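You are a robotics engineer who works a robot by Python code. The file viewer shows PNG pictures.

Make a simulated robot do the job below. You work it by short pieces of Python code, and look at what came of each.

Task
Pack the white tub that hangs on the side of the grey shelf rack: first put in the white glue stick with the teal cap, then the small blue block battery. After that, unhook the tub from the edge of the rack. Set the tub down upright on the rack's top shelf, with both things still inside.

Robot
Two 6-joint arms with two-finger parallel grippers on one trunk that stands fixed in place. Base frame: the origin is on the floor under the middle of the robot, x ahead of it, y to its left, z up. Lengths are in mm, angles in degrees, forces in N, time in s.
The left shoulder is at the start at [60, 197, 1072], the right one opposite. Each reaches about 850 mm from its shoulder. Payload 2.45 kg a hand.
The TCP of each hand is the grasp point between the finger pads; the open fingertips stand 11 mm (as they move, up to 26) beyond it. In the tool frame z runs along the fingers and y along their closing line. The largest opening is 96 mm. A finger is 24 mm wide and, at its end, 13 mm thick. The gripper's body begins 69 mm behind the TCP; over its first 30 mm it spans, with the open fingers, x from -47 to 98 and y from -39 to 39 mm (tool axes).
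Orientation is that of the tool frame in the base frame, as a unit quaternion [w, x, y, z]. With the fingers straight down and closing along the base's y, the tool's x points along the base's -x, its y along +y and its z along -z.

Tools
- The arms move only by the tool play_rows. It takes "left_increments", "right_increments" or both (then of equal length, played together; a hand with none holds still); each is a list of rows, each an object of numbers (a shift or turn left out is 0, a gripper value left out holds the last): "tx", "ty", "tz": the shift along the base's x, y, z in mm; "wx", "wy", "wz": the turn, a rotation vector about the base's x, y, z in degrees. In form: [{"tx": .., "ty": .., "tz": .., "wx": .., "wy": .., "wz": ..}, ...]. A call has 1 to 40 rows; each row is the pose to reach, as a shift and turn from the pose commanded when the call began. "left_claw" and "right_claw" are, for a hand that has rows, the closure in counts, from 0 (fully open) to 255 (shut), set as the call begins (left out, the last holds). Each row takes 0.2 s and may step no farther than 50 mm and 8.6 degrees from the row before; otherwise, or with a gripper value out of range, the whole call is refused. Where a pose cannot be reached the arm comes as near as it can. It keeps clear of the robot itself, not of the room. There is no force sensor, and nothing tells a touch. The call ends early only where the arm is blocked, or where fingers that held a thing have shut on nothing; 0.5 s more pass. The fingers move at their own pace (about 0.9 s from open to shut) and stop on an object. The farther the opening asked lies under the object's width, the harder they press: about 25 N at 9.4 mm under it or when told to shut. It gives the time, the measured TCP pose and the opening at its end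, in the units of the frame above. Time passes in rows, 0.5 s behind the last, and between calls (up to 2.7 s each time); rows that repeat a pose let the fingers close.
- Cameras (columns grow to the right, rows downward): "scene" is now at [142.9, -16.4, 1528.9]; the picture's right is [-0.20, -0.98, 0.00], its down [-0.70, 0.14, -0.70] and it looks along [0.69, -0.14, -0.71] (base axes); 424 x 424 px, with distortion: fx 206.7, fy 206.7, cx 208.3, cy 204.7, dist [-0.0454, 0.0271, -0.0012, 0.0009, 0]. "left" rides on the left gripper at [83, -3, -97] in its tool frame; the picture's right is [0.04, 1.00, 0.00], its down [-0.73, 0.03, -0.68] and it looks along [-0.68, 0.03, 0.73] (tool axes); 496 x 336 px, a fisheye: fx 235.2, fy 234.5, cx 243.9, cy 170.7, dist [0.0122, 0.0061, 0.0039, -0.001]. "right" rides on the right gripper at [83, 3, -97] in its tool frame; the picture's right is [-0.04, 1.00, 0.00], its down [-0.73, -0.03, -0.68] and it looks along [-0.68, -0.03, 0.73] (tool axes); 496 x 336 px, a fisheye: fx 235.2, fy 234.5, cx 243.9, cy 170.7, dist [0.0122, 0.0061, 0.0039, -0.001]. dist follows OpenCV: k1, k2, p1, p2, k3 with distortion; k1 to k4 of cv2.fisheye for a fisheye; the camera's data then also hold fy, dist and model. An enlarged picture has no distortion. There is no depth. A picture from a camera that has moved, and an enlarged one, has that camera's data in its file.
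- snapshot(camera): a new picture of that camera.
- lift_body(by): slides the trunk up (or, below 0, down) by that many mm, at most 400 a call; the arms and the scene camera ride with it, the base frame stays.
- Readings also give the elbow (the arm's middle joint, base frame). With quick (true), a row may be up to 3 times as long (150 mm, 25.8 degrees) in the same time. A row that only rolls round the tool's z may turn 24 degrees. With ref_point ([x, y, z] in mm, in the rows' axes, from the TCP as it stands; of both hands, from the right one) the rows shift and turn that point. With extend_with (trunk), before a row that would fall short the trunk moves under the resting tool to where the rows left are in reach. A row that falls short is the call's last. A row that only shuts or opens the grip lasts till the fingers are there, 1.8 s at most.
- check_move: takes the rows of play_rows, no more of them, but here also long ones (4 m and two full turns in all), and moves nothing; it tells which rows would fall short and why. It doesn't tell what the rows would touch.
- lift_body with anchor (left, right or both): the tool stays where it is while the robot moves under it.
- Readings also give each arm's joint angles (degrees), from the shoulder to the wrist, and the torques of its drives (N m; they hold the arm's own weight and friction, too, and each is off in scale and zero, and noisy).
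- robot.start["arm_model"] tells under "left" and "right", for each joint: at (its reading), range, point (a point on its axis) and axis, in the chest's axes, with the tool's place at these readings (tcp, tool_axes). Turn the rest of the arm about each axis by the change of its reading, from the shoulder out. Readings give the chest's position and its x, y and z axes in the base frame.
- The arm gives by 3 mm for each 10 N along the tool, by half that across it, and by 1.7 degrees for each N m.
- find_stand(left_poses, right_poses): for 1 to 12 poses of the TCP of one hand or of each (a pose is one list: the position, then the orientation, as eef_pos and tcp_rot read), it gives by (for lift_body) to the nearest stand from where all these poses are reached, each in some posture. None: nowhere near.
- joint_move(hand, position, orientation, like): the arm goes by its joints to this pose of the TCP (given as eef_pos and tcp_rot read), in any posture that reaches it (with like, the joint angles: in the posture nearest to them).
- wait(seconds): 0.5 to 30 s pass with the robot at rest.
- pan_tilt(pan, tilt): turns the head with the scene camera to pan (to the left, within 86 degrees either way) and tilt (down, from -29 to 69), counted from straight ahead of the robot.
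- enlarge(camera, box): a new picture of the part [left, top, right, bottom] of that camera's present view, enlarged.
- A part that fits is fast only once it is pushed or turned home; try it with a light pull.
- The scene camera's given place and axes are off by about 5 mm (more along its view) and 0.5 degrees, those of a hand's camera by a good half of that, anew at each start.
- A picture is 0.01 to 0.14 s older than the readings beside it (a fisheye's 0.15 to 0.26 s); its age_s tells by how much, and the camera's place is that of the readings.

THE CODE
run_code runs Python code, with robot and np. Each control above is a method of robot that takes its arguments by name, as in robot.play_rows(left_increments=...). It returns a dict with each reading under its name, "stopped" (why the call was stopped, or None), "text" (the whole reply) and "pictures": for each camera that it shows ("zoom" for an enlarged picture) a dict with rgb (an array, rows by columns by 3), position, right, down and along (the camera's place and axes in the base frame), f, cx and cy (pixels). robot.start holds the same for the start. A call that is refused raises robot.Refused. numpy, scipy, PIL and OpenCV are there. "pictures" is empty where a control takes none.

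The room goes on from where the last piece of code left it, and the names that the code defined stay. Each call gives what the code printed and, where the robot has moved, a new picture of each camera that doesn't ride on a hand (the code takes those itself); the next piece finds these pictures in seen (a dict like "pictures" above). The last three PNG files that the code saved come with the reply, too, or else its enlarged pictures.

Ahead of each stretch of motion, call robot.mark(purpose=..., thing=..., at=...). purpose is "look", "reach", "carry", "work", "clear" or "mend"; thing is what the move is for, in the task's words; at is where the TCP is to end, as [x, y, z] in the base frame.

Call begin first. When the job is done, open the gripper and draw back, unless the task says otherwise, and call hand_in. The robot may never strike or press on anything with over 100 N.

Request:
begin()

```text
The code runs in /workdir/runs/start0.
clock: 0.0
left_eef_pos: [434.9, 61.0, 1292.1]
left_tcp_rot: [0.0, 0.0, 1.0, -0.001]
left_gripper_width: 95.8
left_joint angles: [-36.7, 29.3, 0.0, 48.7, -17.4, 113.3, 31.4]
left_joint torques: [-3.66, -11.79, -0.02, -7.24, 0.02, 0.02, 0.04]
left_elbow: [215.2, 183.1, 1368.6]
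right_eef_pos: [396.9, -315.1, 1290.9]
right_tcp_rot: [0.0, 0.0, 1.0, 0.0]
right_gripper_width: 95.8
right_joint angles: [-6.9, 7.9, 0.0, 62.5, -21.3, 110.7, -0.5]
right_joint torques: [-2.61, -7.65, -0.46, -5.04, -0.06, 0.03, 0.06]
right_elbow: [141.1, -300.4, 1383.2]
trunk travel left (down, up): [-547.0, 43.0]
chest position: [1.3, -0.9, 1070.2]
chest axes: [[1.0, 0.0, -0.0005], [0.0, 1.0, 0.0], [0.0005, 0.0, 1.0]]
head pan, tilt: [-11.3, 45.2]
at 0 s; pictures: scene
```

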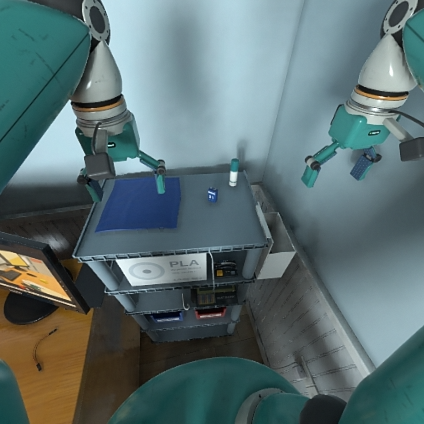

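```python
from PIL import Image
import cv2
print(robot.start.keys())
print(robot.start['arm_model'])
def save(p,name,s=1):
    im=Image.fromarray(p['rgb'])
    if s!=1: im=im.resize((int(im.width*s),int(im.height*s)),Image.LANCZOS)
    im.save(name)
def cam(p):
    return {k:v for k,v in p.items() if k!='rgb'}
s0=robot.start['pictures']['scene']; print(cam(s0))
z1=robot.enlarge(camera='scene',box=[180,140,320,290]); print(z1['text']); z1=z1['pictures']['zoom']; print(cam(z1), z1['rgb'].shape)
save(z1,'z1.png')
l0=robot.snapshot(camera='left')['pictures']['left']; r0=robot.snapshot(camera='right')['pictures']['right']
save(l0,'l0.png',2); save(r0,'r0.png',2)
print(cam(l0),cam(r0))
```

```text
dict_keys(['stopped', 'text', 'clock', 'left_eef_pos', 'left_tcp_rot', 'left_gripper_width', 'left_joint angles', 'left_joint torques', 'left_elbow', 'right_eef_pos', 'right_tcp_rot', 'right_gripper_width', 'right_joint angles', 'right_joint torques', 'right_elbow', 'trunk travel left (down, up)', 'chest position', 'chest axes', 'head pan, tilt', 'pictures', 'arm_model'])
{'left': {'at': [-36.73, 29.28, 0.0, 48.71, -17.38, 113.29, 31.37], 'range': [[-129.0, 129.0], [-84.0, 118.0], [0.0, 0.0], [2.0, 147.0], [-164.0, 164.0], [-115.0, 115.0], [-172.0, 172.0]], 'point': [[59.5, 143.0, -147.0], [59.5, 197.2, 1.5], [98.8, 199.7, 93.9], [215.4, 182.0, 299.5], [280.9, 154.5, 366.8], [432.9, 61.8, 443.7], [433.0, 61.7, 373.7]], 'axis': [[-0.0005, 0.3429, 0.9394], [0.5982, 0.7529, -0.2746], [0.0, 0.0, 0.0], [0.5982, 0.7529, -0.2746], [-0.7837, 0.478, -0.3965], [0.5209, 0.8536, -0.0003], [-0.0009, 0.001, 1.0]], 'slides': [False, False, False, False, False, False, False], 'tcp': [433.1, 61.5, 222.1], 'tool_axes': [[-1.0, 0.0004, -0.0009], [0.0004, 1.0, -0.001], [0.0009, -0.001, -1.0]]}, 'right':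 {'at': [-6.92, 7.87, 0.0, 62.53, -21.33, 110.74, -0.52], 'range': [[-129.0, 129.0], [-84.0, 118.0], [0.0, 0.0], [2.0, 147.0], [-164.0, 164.0], [-115.0, 115.0], [-172.0, 172.0]], 'point': [[59.5, -143.0, -147.0], [59.5, -197.2, 1.5], [73.1, -229.7, 95.6], [139.7, -300.1, 311.9], [213.2, -313.6, 375.2], [394.5, -315.3, 443.9], [394.6, -315.3, 373.9]], 'axis': [[0.0005, 0.3429, -0.9394], [-0.1206, 0.9325, 0.3403], [0.0, 0.0, 0.0], [-0.1206, 0.9325, 0.3403], [0.935, -0.0085, 0.3546], [0.009, 1.0, 0.0002], [0.0005, 0.0002, -1.0]], 'slides': [False, False, False, False, False, False, False], 'tcp': [394.6, -315.2, 222.3], 'tool_axes': [[-1.0, -0.0001, -0.0005], [-0.0001, 1.0, 0.0002], [0.0005, 0.0002, -1.0]]}}
{'position': array([ 142.9,  -16.4, 1528.9]), 'right': array([-1.960e-01, -9.806e-01,  1.000e-04]), 'down': array([-0.6961,  0.1391, -0.7043]), 'along': array([ 0.6907, -0.1381, -0.7099]), 'f': 206.7, 'cx': 208.3, 'cy': 204.7, 'fy': 206.7, 'dist': array([-0.0454,  0.0271, -0.0012,  0.0009,  0.    ]), 'model': 'radial', 'age_s': 0.05}
2.79 times; it has an f, cx and cy of its own
{'position': array([ 142.9,  -16.4, 1528.9]), 'right': array([-1.960e-01, -9.806e-01,  1.000e-04]), 'down': array([-0.6961,  0.1391, -0.7043]), 'along': array([ 0.6907, -0.1381, -0.7099]), 'f': 575.9, 'cx': 93.8, 'cy': 182.2, 'age_s': 0.05} (424, 424, 3)
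{'position': array([ 351.6,   59.4, 1388.8]), 'right': array([-3.800e-02,  9.993e-01,  7.000e-04]), 'down': array([0.7337, 0.0274, 0.6789]), 'along': array([ 0.6784,  0.0263, -0.7342]), 'f': 235.2, 'cx': 243.9, 'cy': 170.7, 'fy': 234.5, 'dist': array([ 0.0122,  0.0061,  0.0039, -0.001 ]), 'model': 'fisheye', 'age_s': 0.173} {'position': array([ 314.6, -312.1, 1388.5]), 'right': array([4.100e-02, 9.992e-01, 7.000e-04]), 'down': array([ 0.7342, -0.0306,  0.6782]), 'along': array([ 0.6776, -0.0272, -0.7349]), 'f': 235.2, 'cx': 243.9, 'cy': 170.7, 'fy': 234.5, 'dist': array([ 0.0122,  0.0061,  0.0039, -0.001 ]), 'model': 'fisheye', 'age_s': 0.228}
at 0 s; pictures: z1.png, l0.png, r0.png
```

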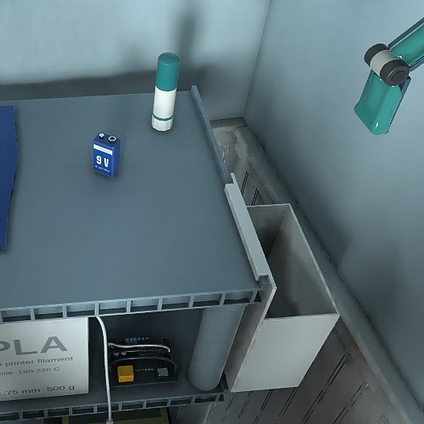

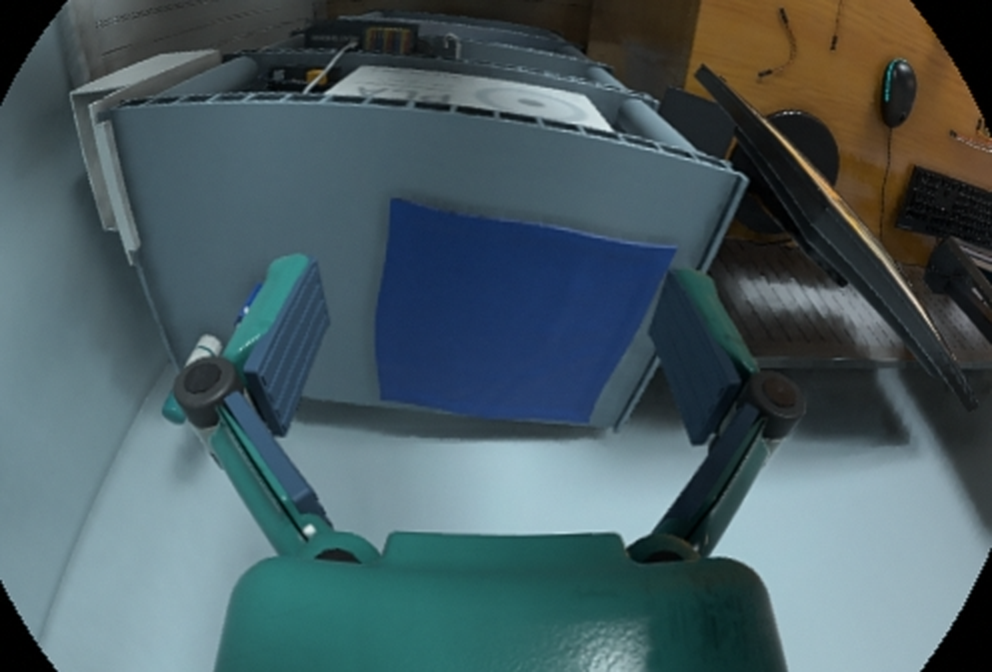

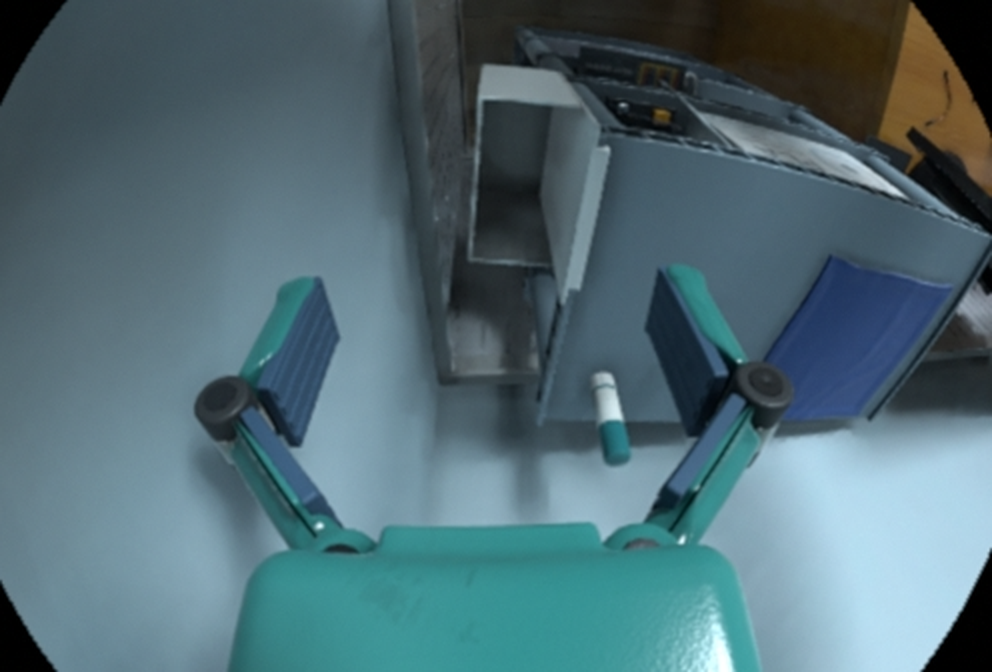

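```python
def zoom(c,box,name,s=2):
    r=robot.enlarge(camera=c,box=box); p=r['pictures']['zoom']; save(p,name,s); print(name,r['text'],p['rgb'].shape); return p
zs=zoom('scene',[235,180,315,285],'zs.png')
zr=zoom('right',[220,20,330,160],'zr.png')
zl=zoom('left',[20,15,130,145],'zl.png')
```

```text
zs.png 3.98 times; it has an f, cx and cy of its own (424, 424, 3)
zr.png 2.86 times; it has an f, cx and cy of its own (496, 496, 3)
zl.png 1.04 times; it has an f, cx and cy of its own (496, 496, 3)
at 0 s; pictures: zs.png, zr.png, zl.png
```

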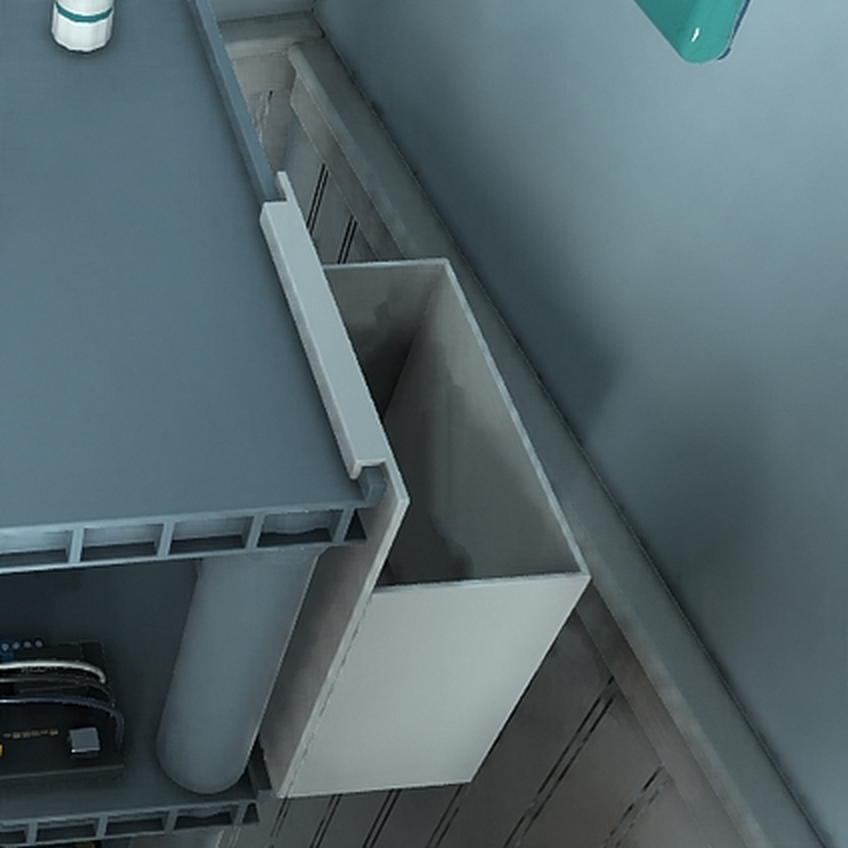

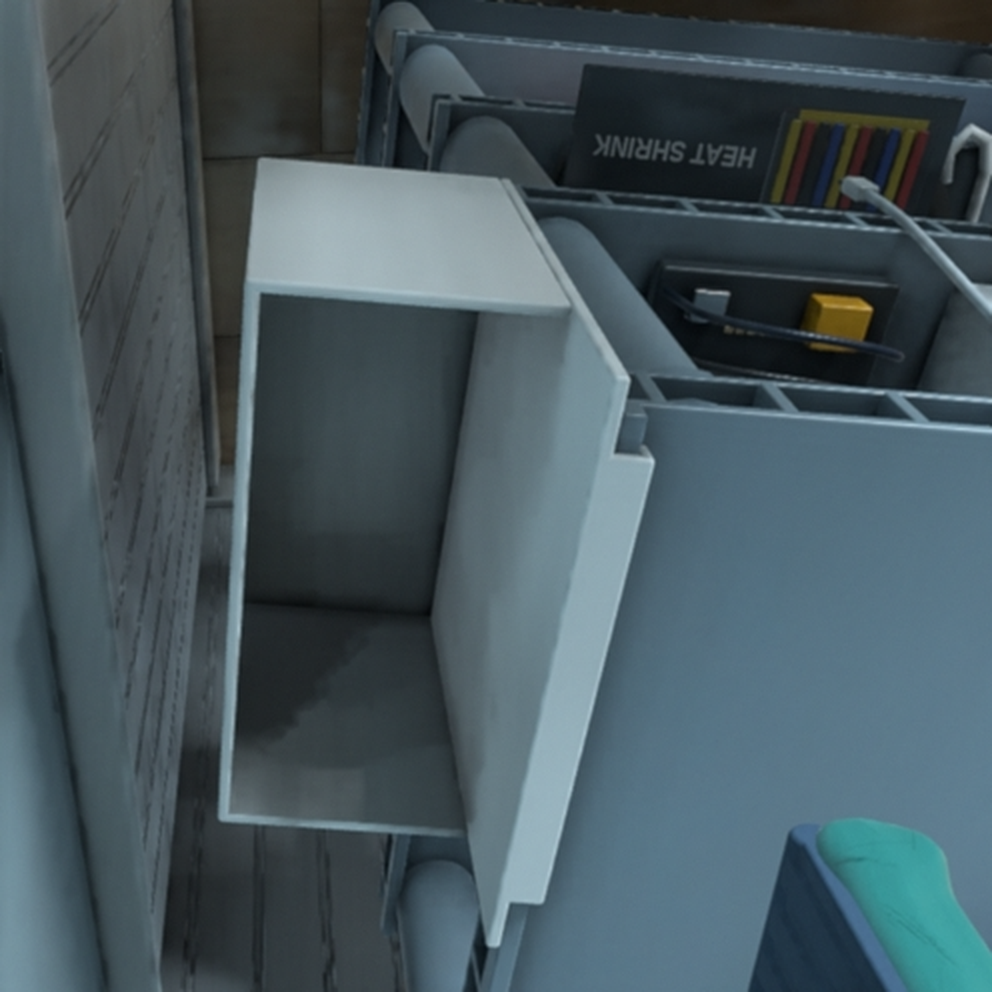

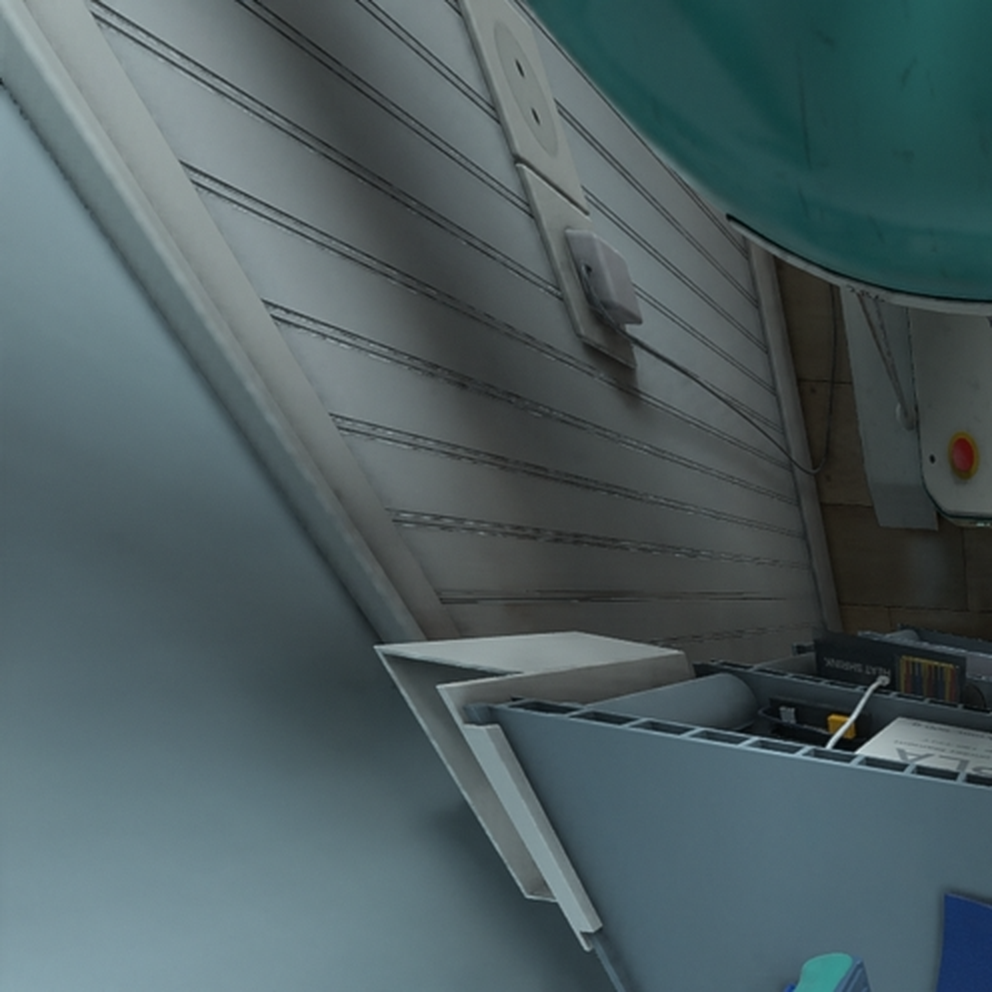

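```python
np.set_printoptions(precision=1,suppress=True)
def ray(p,uv,s=1):
    u=(uv[0]+0.5)/s-0.5; v=(uv[1]+0.5)/s-0.5
    f=p['f']; fy=p.get('fy',f)
    K=np.array([[f,0,p['cx']],[0,fy,p['cy']],[0,0,1.]])
    pt=np.array([[[u,v]]],float)
    if p.get('model')=='fisheye': x,y=cv2.fisheye.undistortPoints(pt,K,np.array(p['dist'],float))[0,0]
    elif p.get('model')=='radial': x,y=cv2.undistortPoints(pt,K,np.array(p['dist'],float))[0,0]
    else: x,y=(u-p['cx'])/f,(v-p['cy'])/fy
    d=x*np.array(p['right'])+y*np.array(p['down'])+np.array(p['along'])
    return np.array(p['position'],float),d/np.linalg.norm(d)
def tri(*rays):
    A=np.zeros((3,3));b=np.zeros(3)
    for o,d in rays:
        M=np.eye(3)-np.outer(d,d);A+=M;b+=M@o
    X=np.linalg.solve(A,b)
    return X,np.array([np.linalg.norm(np.cross(X-o,d)) for o,d in rays])
def onz(r,z):
    o,d=r; return o+d*(z-o[2])/d[2]
def proj(p,X,s=1):
    X=np.atleast_2d(np.array(X,float))-p['position']
    c=np.stack([X@p['right'],X@p['down'],X@p['along']],1)
    f=p['f']; fy=p.get('fy',f)
    K=np.array([[f,0,p['cx']],[0,fy,p['cy']],[0,0,1.]])
    if p.get('model')=='fisheye': uv=cv2.fisheye.projectPoints(c[None],np.zeros(3),np.zeros(3),K,np.array(p['dist'],float))[0].reshape(-1,2)
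    elif p.get('model')=='radial': uv=cv2.projectPoints(c,np.zeros(3),np.zeros(3),K,np.array(p['dist'],float))[0].reshape(-1,2)
    else: uv=np.stack([c[:,0]/c[:,2]*f+p['cx'],c[:,1]/c[:,2]*fy+p['cy']],1)
    return (uv+0.5)*s-0.5
pts={'rim_out_near':[(589,575),(247,283),(376,648)],
'rim_out_far':[(446,259),(220,820),(527,897)],
'plate_top_near':[(409,500),(616,378),(439,686)],
'plate_top_far':[(285,172),(487,946),(587,948)],
'bot_out_near':[(471,781),(259,158),(578,632)],
'bot_back_near':[(278,797),(512,180),(683,652)],
'rim_back_near':[(373,590),(568,308)],
'hook_near':[(357,462),(654,458),(484,727)],
'hook_far':[(263,204),(545,903),(592,932)],
'shelf_corner':[(362,502),(647,407),(497,709)],
}
T={}
for k,v in pts.items():
    X,e=tri(*[ray(p,uv,2) for p,uv in zip([zs,zr,zl],v)]); T[k]=X; print(k,X,e)
zs2=zoom('scene',[195,150,255,210],'zs2.png')
zr2=zoom('right',[265,160,345,240],'zr2.png')
zl2=zoom('left',[70,130,160,220],'zl2.png')
```

```text
rim_out_near [ 393.3 -318.2 1033.6] [5.6 4.3 6.5]
rim_out_far [ 541.1 -334.7 1033.5] [6.5 3.9 5.7]
plate_top_near [ 401.5 -241.8 1088.4] [5.2 3.9 6.3]
plate_top_far [ 550.9 -258.7 1087.7] [6.3 3.5 6. ]
bot_out_near [ 393.3 -316.7  875.7] [5.5 4.6 7.3]
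bot_back_near [ 402.  -235.8  878.8] [5.5 4.5 6.8]
rim_back_near [ 408.5 -243.4 1025.3] [2.4 2.4]
hook_near [ 418.1 -231.5 1088.8] [5.7 3.8 6.2]
hook_far [ 535.4 -244.1 1089.8] [6.3 3.4 5.3]
shelf_corner [ 411.7 -232.  1075.8] [4.5 3.3 5.6]
zs2.png 7.04 times; it has an f, cx and cy of its own (424, 424, 3)
zr2.png 5.52 times; it has an f, cx and cy of its own (496, 496, 3)
zl2.png 3.87 times; it has an f, cx and cy of its own (496, 496, 3)
at 0 s; pictures: zs2.png, zr2.png, zl2.png
```

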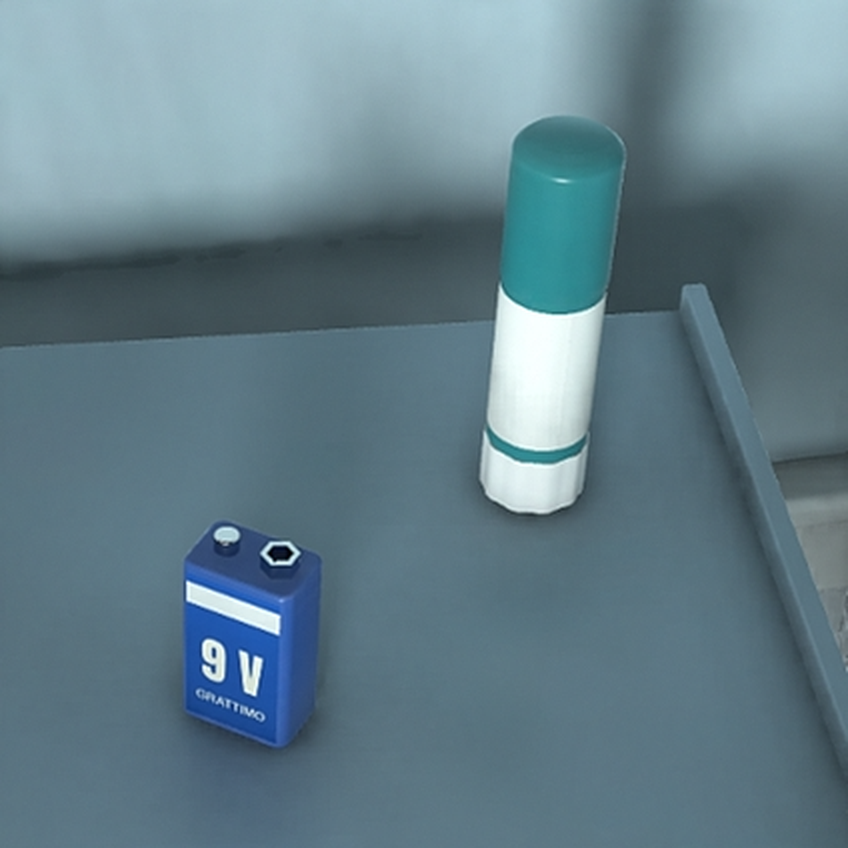

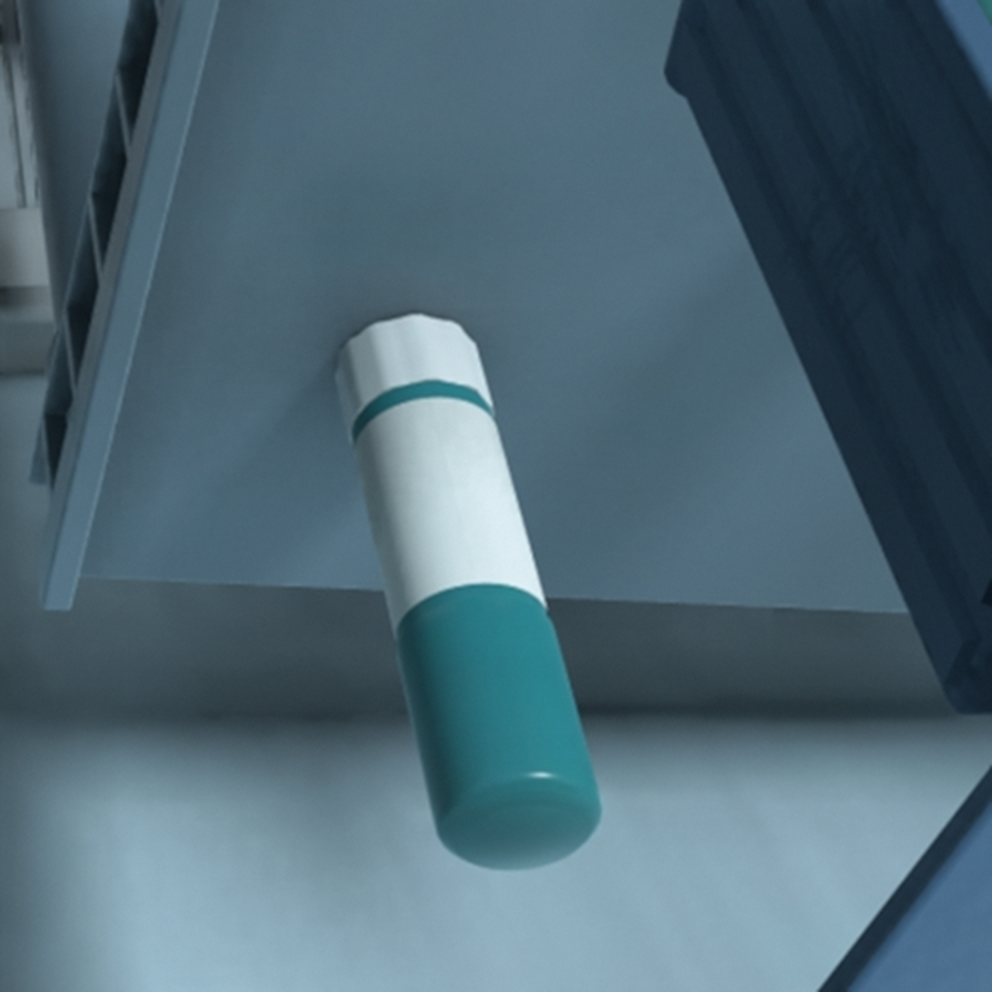

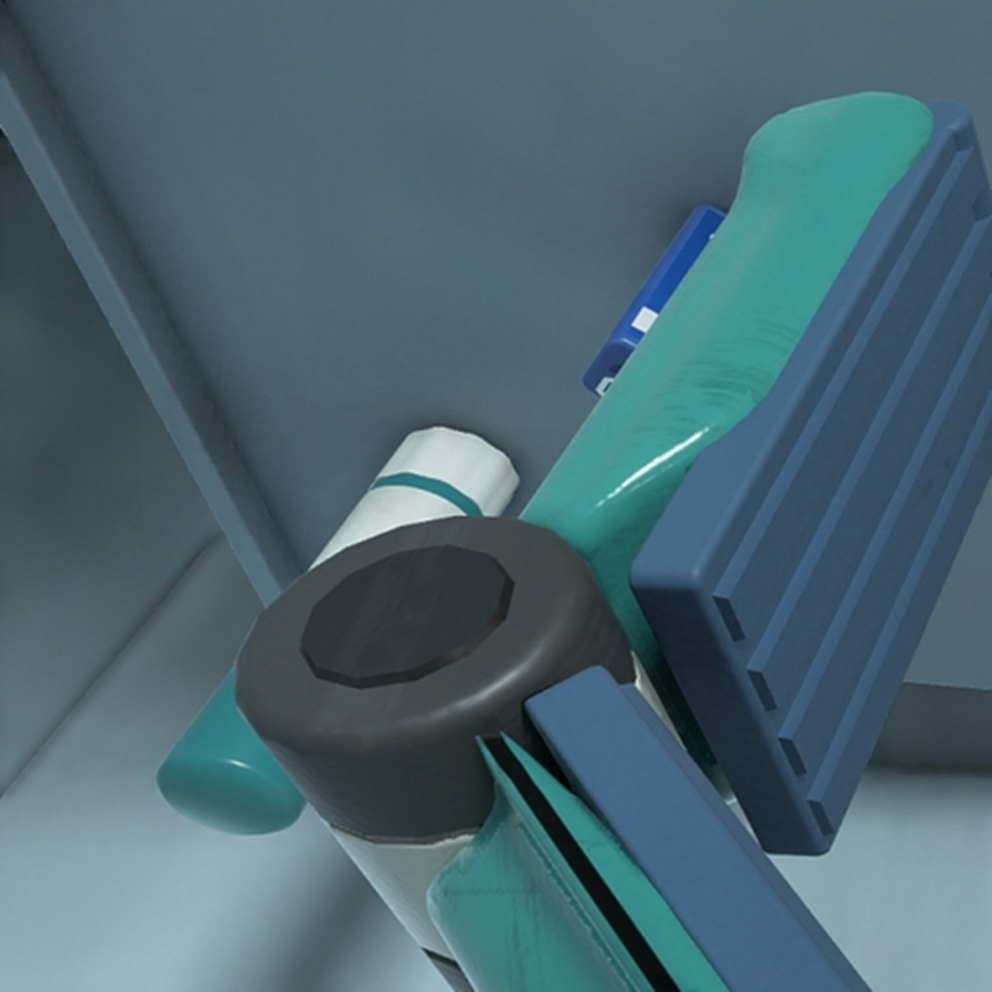

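```python
from scipy.optimize import least_squares
from scipy.spatial.transform import Rotation as Rot
OBS=[] # (name, camname, pic, uv, scale, sigma px(scaled))
def add(name,cn,p,uv,s=2,sig=2): OBS.append((name,cn,p,uv,s,sig))
for k,v in pts.items():
    for cn,p,uv in zip(['scene','right','left'],[zs,zr,zl],v): add(k,cn,p,uv)
add('glue_top','scene',zs2,(569,147),2,5);add('glue_top','right',zr2,(519,826),2,6);add('glue_top','left',zl2,(232,797),2,6)
add('lip_far','scene',zs2,(694,286),2,3);add('lip_far','right',zr2,(57,609),2,3)
add('glue_base','scene',zs2,(532,480),2,6);add('glue_base','right',zr2,(407,364),2,8);add('glue_base','left',zl2,(459,468),2,10)
CAL={c:np.zeros(6) for c in ['scene','left','right']}
def corr(p,cn,cal=None):
    c=(cal or CAL)[cn]
    R=np.stack([p['right'],p['down'],p['along']],1)
    R2=R@Rot.from_rotvec(np.radians(c[3:])).as_matrix()
    q=dict(p); q['position']=p['position']+R@c[:3]; q['right'],q['down'],q['along']=R2.T
    return q
def BA(verbose=True):
    global CAL
    names=sorted({o[0] for o in OBS if sum(1 for q in OBS if q[0]==o[0])>1})
    X0=[tri(*[ray(o[2],o[3],o[4]) for o in OBS if o[0]==n])[0] for n in names]
    cs=['scene','left','right']
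    sg={'scene':np.array([4,4,7,.4,.4,.4]),'left':np.array([2.2,2.2,4,.3,.3,.3]),'right':np.array([2.2,2.2,4,.3,.3,.3])}
    ob=[o for o in OBS if o[0] in names]
    def f(x):
        cal={c:x[6*i:6*i+6] for i,c in enumerate(cs)}
        P=x[18:].reshape(-1,3); r=[cal[c]/sg[c] for c in cs]
        for n,cn,p,uv,s,sig in ob:
            r.append((proj(corr(p,cn,cal),P[names.index(n)],s)[0]-uv)/sig)
        return np.concatenate(r)
    sol=least_squares(f,np.concatenate([np.zeros(18),np.ravel(X0)]),loss='soft_l1',f_scale=2)
    CAL={c:sol.x[6*i:6*i+6] for i,c in enumerate(cs)}
    P=dict(zip(names,sol.x[18:].reshape(-1,3)))
    cov=np.linalg.inv(sol.jac.T@sol.jac); sd=np.sqrt(np.diag(cov))[18:].reshape(-1,3)
    if verbose:
        for c in cs: print(c,np.round(CAL[c],2).tolist())
        res=sol.fun[18:].reshape(-1,2)
        for i,n in enumerate(names): print(n,P[n],sd[i],[round(float(np.linalg.norm(res[j])),1) for j,o in enumerate(ob) if o[0]==n])
    return P
P=BA()
zs3=zoom('scene',[60,100,330,370],'zs3.png')
zr3=zoom('right',[140,100,300,260],'zr3.png')
```

```text
scene [0.86, 2.74, -2.71, -0.04, 0.37, 0.18]
left [-0.41, 1.51, 3.69, -0.14, 0.21, -0.23]
right [0.41, -0.64, -2.7, 0.17, 0.07, 0.0]
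bot_back_near [ 402.  -237.2  874. ] [3.3 2.8 7.5] [0.5, 0.4, 0.5]
bot_out_near [ 393.5 -319.4  870.1] [3.3 3.4 7.7] [0.4, 0.1, 0.4]
glue_base [ 659.3 -210.8 1076.6] [5.5 2.7 5.3] [0.1, 0.2, 0.3]
glue_top [ 660.6 -210.9 1170.1] [4.9 2.4 4. ] [0.3, 0.2, 0.3]
hook_far [ 536.7 -245.2 1086.6] [3.8 2.5 4.6] [0.7, 0.2, 0.7]
hook_near [ 418.3 -232.7 1086. ] [2.9 2.3 4.4] [0.6, 0.2, 0.3]
lip_far [ 719.2 -271.5 1082.8] [6.3 3.  5.3] [0.1, 0.0]
plate_top_far [ 552.5 -260.1 1084.8] [4.  2.6 4.6] [0.2, 0.2, 0.7]
plate_top_near [ 401.7 -243.1 1085.5] [2.8 2.3 4.4] [0.1, 0.2, 0.4]
rim_back_near [ 402.2 -244.  1029.7] [3.  2.4 5.2] [0.7, 0.5]
rim_out_far [ 543.5 -337.7 1028.2] [4.2 3.3 5.5] [0.2, 0.1, 0.2]
rim_out_near [ 393.7 -321.  1028.6] [3.  2.9 5.3] [0.4, 0.2, 0.3]
shelf_corner [ 411.7 -232.8 1073.1] [2.9 2.3 4.5] [1.8, 0.5, 1.0]
zs3.png 1.54 times; it has an f, cx and cy of its own (424, 424, 3)
zr3.png 2.77 times; it has an f, cx and cy of its own (496, 496, 3)
at 0 s; pictures: zs3.png, zr3.png
```

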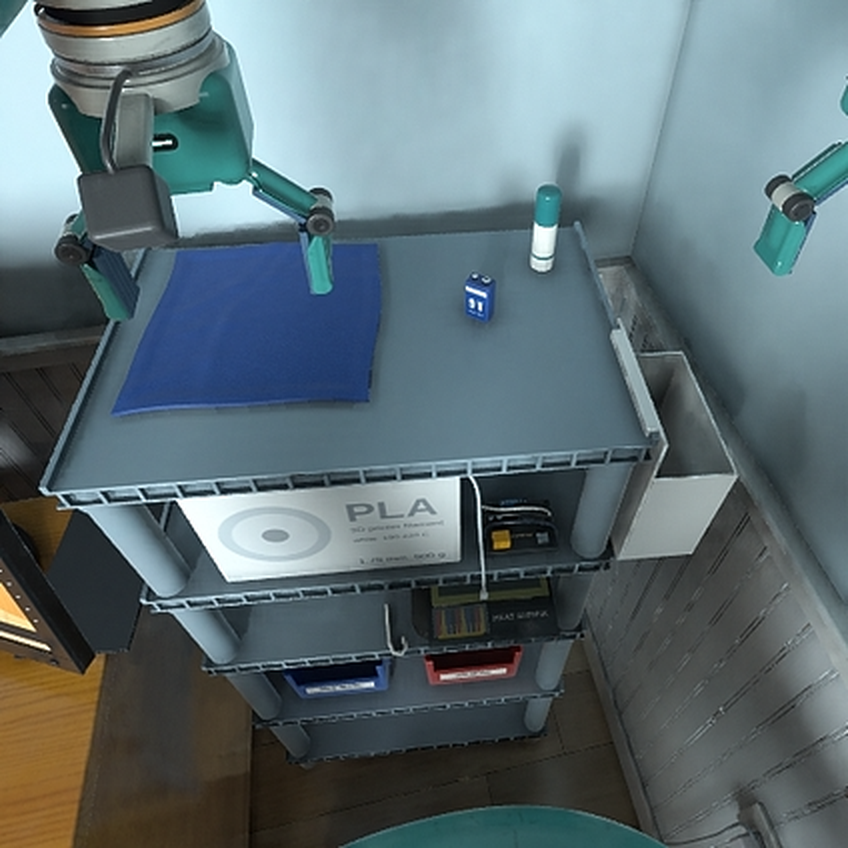

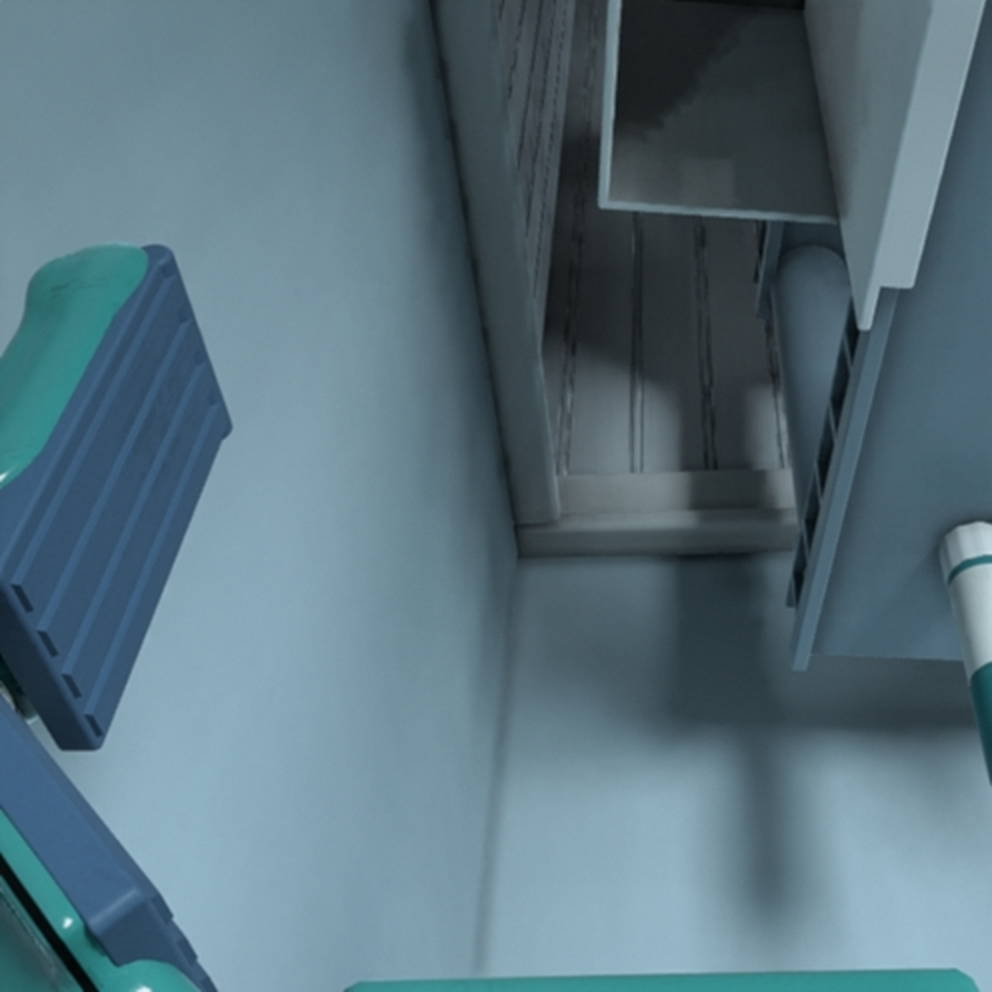

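```python
def R_(cn,p,uv,s=2): return ray(corr(p,cn),uv,s)
C,e=tri(R_('right',zr3,(519,558)),R_('scene',zs3,(632,257))); print('corner',C,e)
for uv in [(430,0),(475,290)]: print(onz(R_('right',zr3,uv),C[2]))
for uv in [(325,38),(590,443),(848,825)]: print(onz(R_('scene',zs,uv),C[2]))
for uv in [(0,85),(370,630)]: print(onz(R_('left',zl,uv),C[2]))
ZS=1074
print('cloth',[onz(R_('scene',zs3,uv),ZS) for uv in [(112,414),(370,402),(377,243),(180,249),(381,310)]])
print('shelf',[onz(R_('scene',zs3,uv),ZS) for uv in [(50,489),(645,444),(575,227)]])
print('bat bottom',[onz(R_('scene',zs2,uv),ZS) for uv in [(184,714),(285,750),(315,712)]])
print('bat top',[onz(R_('scene',zs2,uv),ZS+45) for uv in [(182,560),(290,600),(324,556),(216,518)]])
print('bat term',[onz(R_('scene',zs2,uv),ZS+48.5) for uv in [(227,535),(280,553)]])
print('glue w',np.linalg.norm(onz(R_('scene',zs2,(512,150)),1168)-onz(R_('scene',zs2,(626,155)),1168)))
```

```text
corner [ 796.7 -397.9  949.5] [0.9 0.9]
[ 506.3 -397.2  949.5]
[ 631.9 -398.   949.5]
[ 773.9 -394.8  949.5]
[ 494.  -401.8  949.5]
[ 320.2 -409.   949.5]
[ 214.1 -399.4  949.5]
[ 392.5 -400.9  949.5]
cloth [array([ 538.6,  220.8, 1074. ]), array([ 506.2,   -4.5, 1074. ]), array([ 737.7,  -35.3, 1074. ]), array([ 771.6,  187.1, 1074. ]), array([ 624.3,  -27.4, 1074. ])]
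shelf [array([ 469.4,  255.9, 1074. ]), array([ 413.7, -229.9, 1074. ]), array([ 721.5, -270.5, 1074. ])]
bat bottom [array([ 598.8, -111.9, 1074. ]), array([ 583. , -131.5, 1074. ]), array([ 593.5, -140.9, 1074. ])]
bat top [array([ 599.7, -111.6, 1119. ]), array([ 582.6, -131.3, 1119. ]), array([ 594.9, -141.6, 1119. ]), array([ 611.8, -121.6, 1119. ])]
bat term [array([ 601.8, -121.8, 1122.5]), array([ 593.8, -131.6, 1122.5])]
glue w 25.14095258425687
at 0 s; pictures: none, as the robot has not moved
```

```python
g1=zoom('scene',[295,70,424,199],'g1.png')
g2=zoom('scene',[60,90,180,210],'g2.png')
g3=zoom('right',[85,120,205,290],'g3.png')
```

```text
g1.png 3.22 times; it has an f, cx and cy of its own (424, 424, 3)
g2.png 3.45 times; it has an f, cx and cy of its own (424, 424, 3)
g3.png 2.28 times; it has an f, cx and cy of its own (496, 496, 3)
at 0 s; pictures: g1.png, g2.png, g3.png
```

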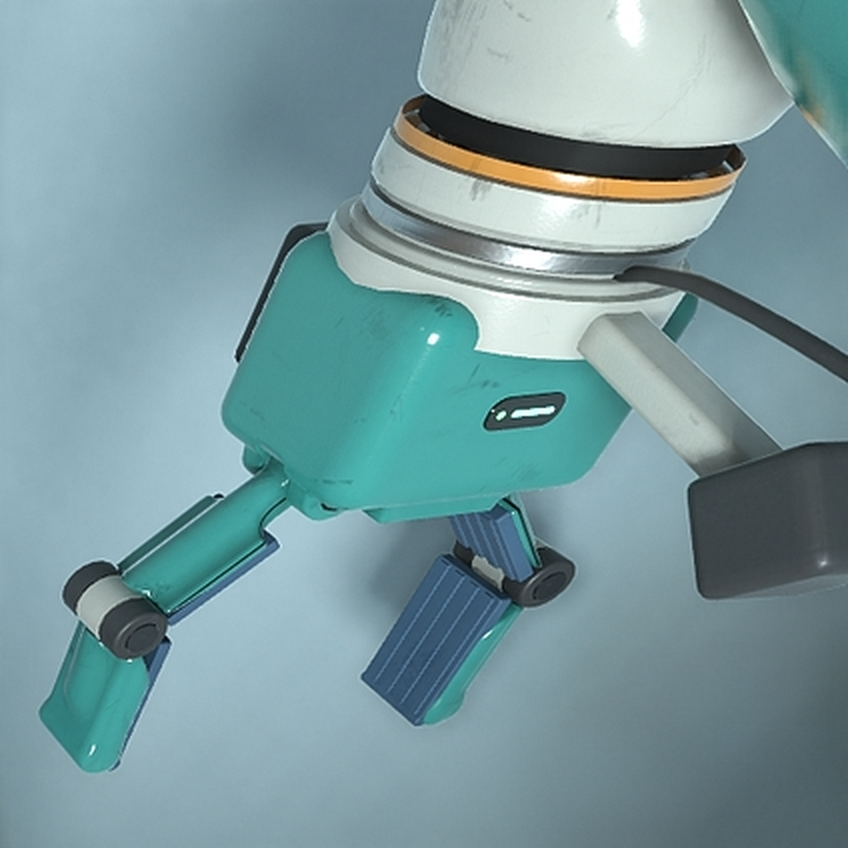

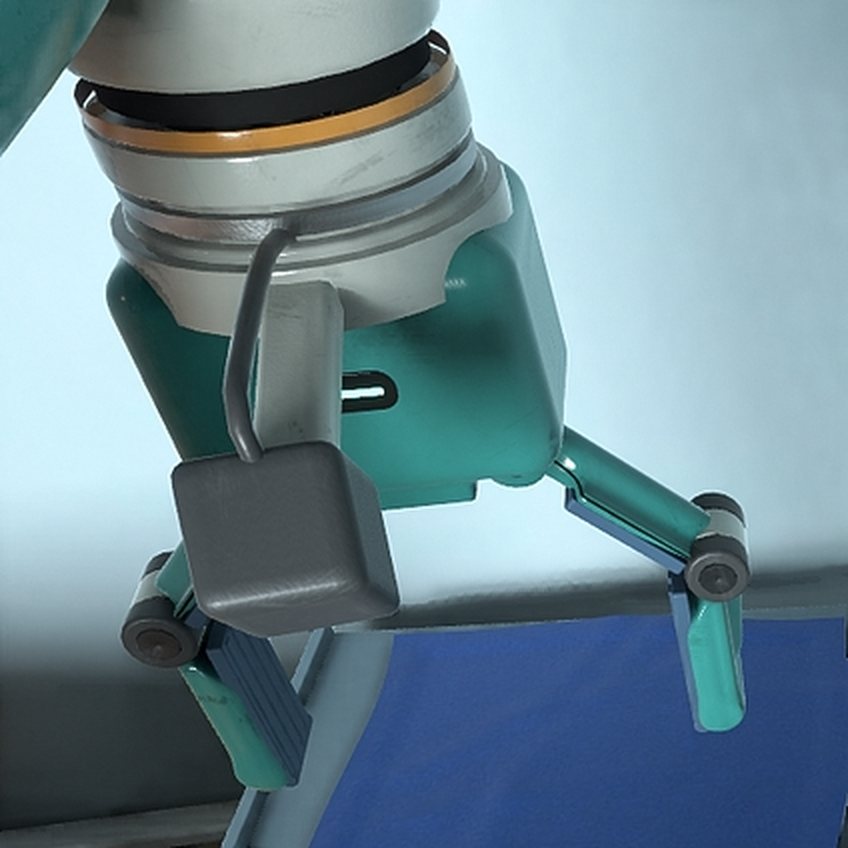

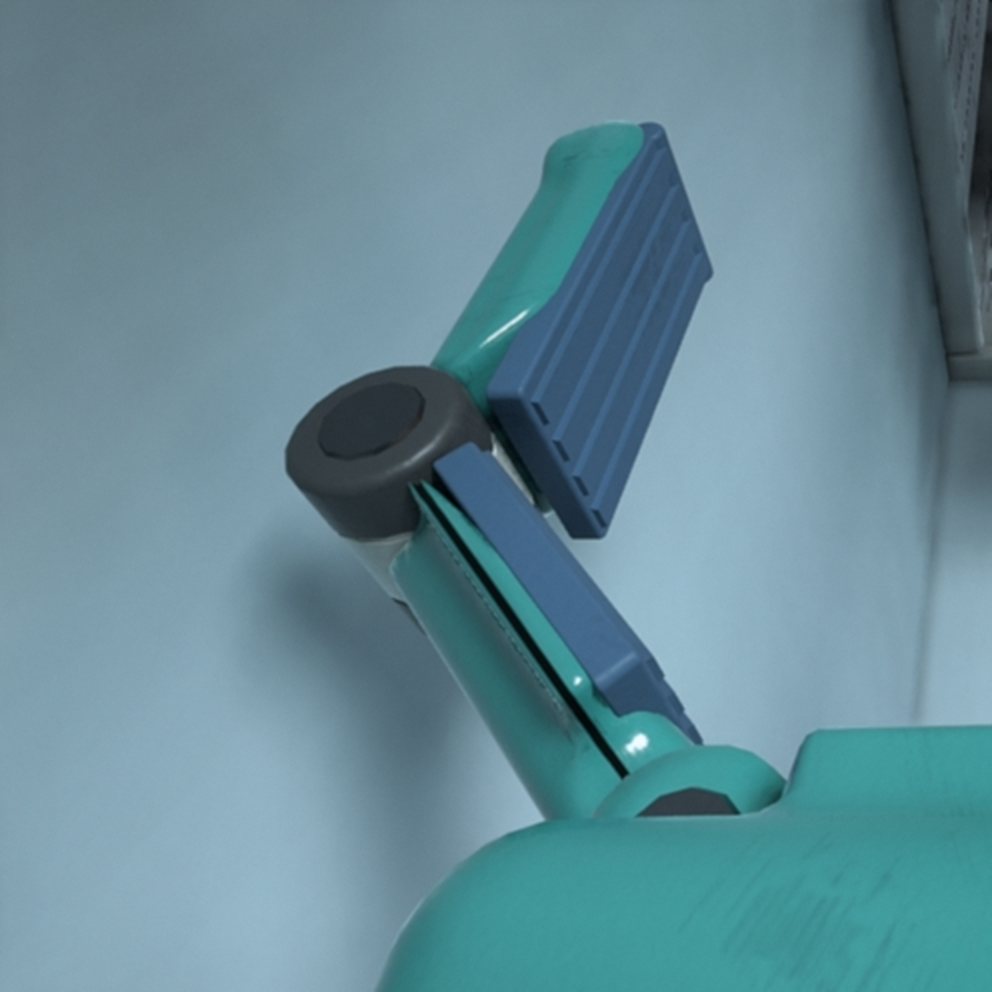

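```python
def q2R(q): return Rot.from_quat([q[1],q[2],q[3],q[0]]).as_matrix()
def R2q(R):
    x,y,z,w=Rot.from_matrix(R).as_quat(); return [w,x,y,z]
st=robot.start
pR=np.array(st['right_eef_pos']);RR=q2R(st['right_tcp_rot'])
def tool(X): return RR.T@(X-pR)
def onplane(r,p0,n):
    o,d=r; return o+d*((p0-o)@n)/(d@n)
for n,a,b in [('knuckle face',(548,588),(370,420)),('pad tip +x',(420,724),(660,124)),('pad tip -x',(362,677),(713,272)),('pad top +x',(502,600),(522,400)),('pad top -x',(444,555),(605,538))]:
    X,e=tri(R_('scene',g1,a),R_('right',g3,b)); print(n,tool(X),e, tool(onplane(R_('right',g3,b),pR+RR@[0,-47.9,0],RR[:,1])))
for uv in [(370,420),(288,455),(690,815)]: print(tool(onplane(R_('right',g3,uv),pR+RR@[14,0,0],RR[:,0])))
for uv in [(224,420),(330,490),(430,335),(290,260),(240,360),(295,230)]: print('body',tool(onplane(R_('scene',g1,uv),pR+RR@[0,37,0],RR[:,1])))
# radius of wrist silhouettes
for uv in [(330,225),(395,125),(745,160),(420,70),(790,110),(437,0)]:
    o,d=R_('scene',g1,uv); o=tool(o); d=RR.T@d
    t=-(o[:2]@d[:2])/(d[:2]@d[:2]); X=o+t*d; print('wrist',np.linalg.norm(X[:2]).round(1),X[2].round(1))
AM=st['arm_model']
def fk(q,hand='right',chest=None):
    m=AM[hand]; cp=np.array(chest if chest is not None else st['chest position'])
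    R=np.eye(3);t=np.zeros(3);ps=[]
    for i in range(7):
        p=np.array(m['point'][i]);a=np.array(m['axis'][i])
        ps.append(R@p+t+cp)
        if np.linalg.norm(a)>0:
            Ri=Rot.from_rotvec(a/np.linalg.norm(a)*np.radians(q[i]-m['at'][i])).as_matrix()
            t=R@(p-Ri@p)+t; R=R@Ri
    return R@np.array(m['tcp'])+t+cp, R@np.array(m['tool_axes']).T, np.array(ps)
def ik(p,R,q0,hand='right',chest=None):
    idx=[0,1,3,4,5,6]; rg=np.array(AM[hand]['range'])[idx]
    def full(x): q=np.zeros(7);q[idx]=x;return q
    def f(x):
        a,b,_=fk(full(x),hand,chest); return np.concatenate([a-p,5*np.degrees(Rot.from_matrix(b@R.T).as_rotvec())])
    s=least_squares(f,np.clip(np.array(q0)[idx],rg[:,0]+.01,rg[:,1]-.01),bounds=(rg[:,0],rg[:,1]))
    return full(s.x),np.linalg.norm(s.fun)
D=np.diag([-1.,1,-1])
def ori(yaw,pitch=0,roll=0):
    # pitch>0: fingers point forward; roll>0: fingers point to the left(+y)
    return Rot.from_euler('z',yaw,degrees=True).as_matrix()@Rot.from_euler('x',roll,degrees=True).as_matrix()@Rot.from_euler('y',-pitch,degrees=True).as_matrix()@D
q0=st['right_joint angles']
for n,p,R in [('glue',[660,-211,1175],ori(-6.5)),('glue up',[660,-211,1215],ori(-6.5)),('bat',[597,-127,1130],ori(-40)),('bat',[597,-127,1130],ori(50)),('over tub',[473,-291,1210],ori(-6.5)),('in tub',[473,-291,975],ori(-6.5,0,5)),('plate',[477,-251,1080],ori(-6.5)),('lift',[477,-251,1305],ori(-6.5)),('set',[520,-100,1290],ori(-6.5))]:
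    q,e=ik(np.array(p),R,q0); ps=fk(q)[2]; print(n,q,round(e,1),'elbow',ps[3],ps[4],ps[5])
```

```text
knuckle face [ 14.7 -59.4 -38.5] [0. 0.] [ 27.5 -47.9 -49.5]
pad tip +x [ 15.  -46.    5.8] [0.1 0.1] [ 12.2 -47.9   9.8]
pad tip -x [ -9.5 -46.3   6.8] [0. 0.] [-12.5 -47.9  10.1]
pad top +x [ 14.1 -47.1 -36. ] [0.1 0.1] [ 12.9 -47.9 -35. ]
pad top -x [ -7.5 -46.7 -36.4] [0.4 0.4] [ -9.6 -47.9 -34.5]
[ 14.  -60.  -37.8]
[ 14.  -65.4 -41.5]
[ 14.  -22.9 -71.8]
body [-17.   37.  -80.4]
body [ 22.4  37.  -82.2]
body [  26.7   37.  -120.3]
body [ -18.4   37.  -119.2]
body [-20.2  37.  -94.6]
body [ -20.8   37.  -125.1]
wrist 34.6 -124.3
wrist 30.9 -146.1
wrist 31.3 -150.4
wrist 31.0 -156.9
wrist 33.2 -159.8
wrist 33.7 -169.6
glue [ -9.7  56.2   0.   13.1 -21.8 107.2   8.1] 47.4 elbow [ 354.5 -204.5 1236.3] [ 426.3 -215.2 1302. ] [ 605.1 -209.9 1376.7]
glue up [-11.2  53.3   0.   13.1 -22.4 108.6   8.2] 64.2 elbow [ 344.9 -204.3 1252.4] [ 413.  -215.2 1321.9] [ 587.3 -209.5 1406.6]
bat [-16.9  49.3   0.   38.5 -19.3  97.9  55.1] 0.0 elbow [ 325.6 -188.4 1279.4] [ 411.5 -177.2 1325.1] [ 596.9 -127.1 1351.6]
bat [-16.9  49.3   0.   38.4 -19.3  97.9 -34.9] 0.0 elbow [ 325.8 -188.2 1279.2] [ 411.6 -177.1 1325. ] [ 597.  -127.  1351.6]
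over tub [ -5.   17.2   0.   67.7 -20.1  96.5   9.4] 0.0 elbow [ 193.2 -293.3 1366.3] [ 280.6 -300.9 1409.7] [ 473.  -291.1 1431.6]
in tub [  8.7  23.    0.  103.1 -18.8  52.5   9. ] 0.0 elbow [ 222.4 -322.3 1339.7] [ 316.  -327.1 1311.2] [ 470.8 -310.3 1195.8]
plate [ -4.   18.4   0.   93.3 -21.2  71.   17.9] 0.0 elbow [ 199.6 -294.1 1363. ] [ 297.3 -287.4 1364.7] [ 477.  -251.1 1301.6]
lift [-14.4  24.3   0.   42.3 -22.  115.   11.4] 13.8 elbow [ 225.4 -258.1 1359.3] [ 292.8 -265.4 1429.9] [ 465.2 -250.4 1517.3]
set [-28.   39.1   0.   31.1 -20.3 115.   26.2] 23.9 elbow [ 271.5 -174.  1333.2] [ 336.6 -163.4 1405.6] [ 497.7 -105.4 1496.7]
at 0 s; pictures: none, as the robot has not moved
```

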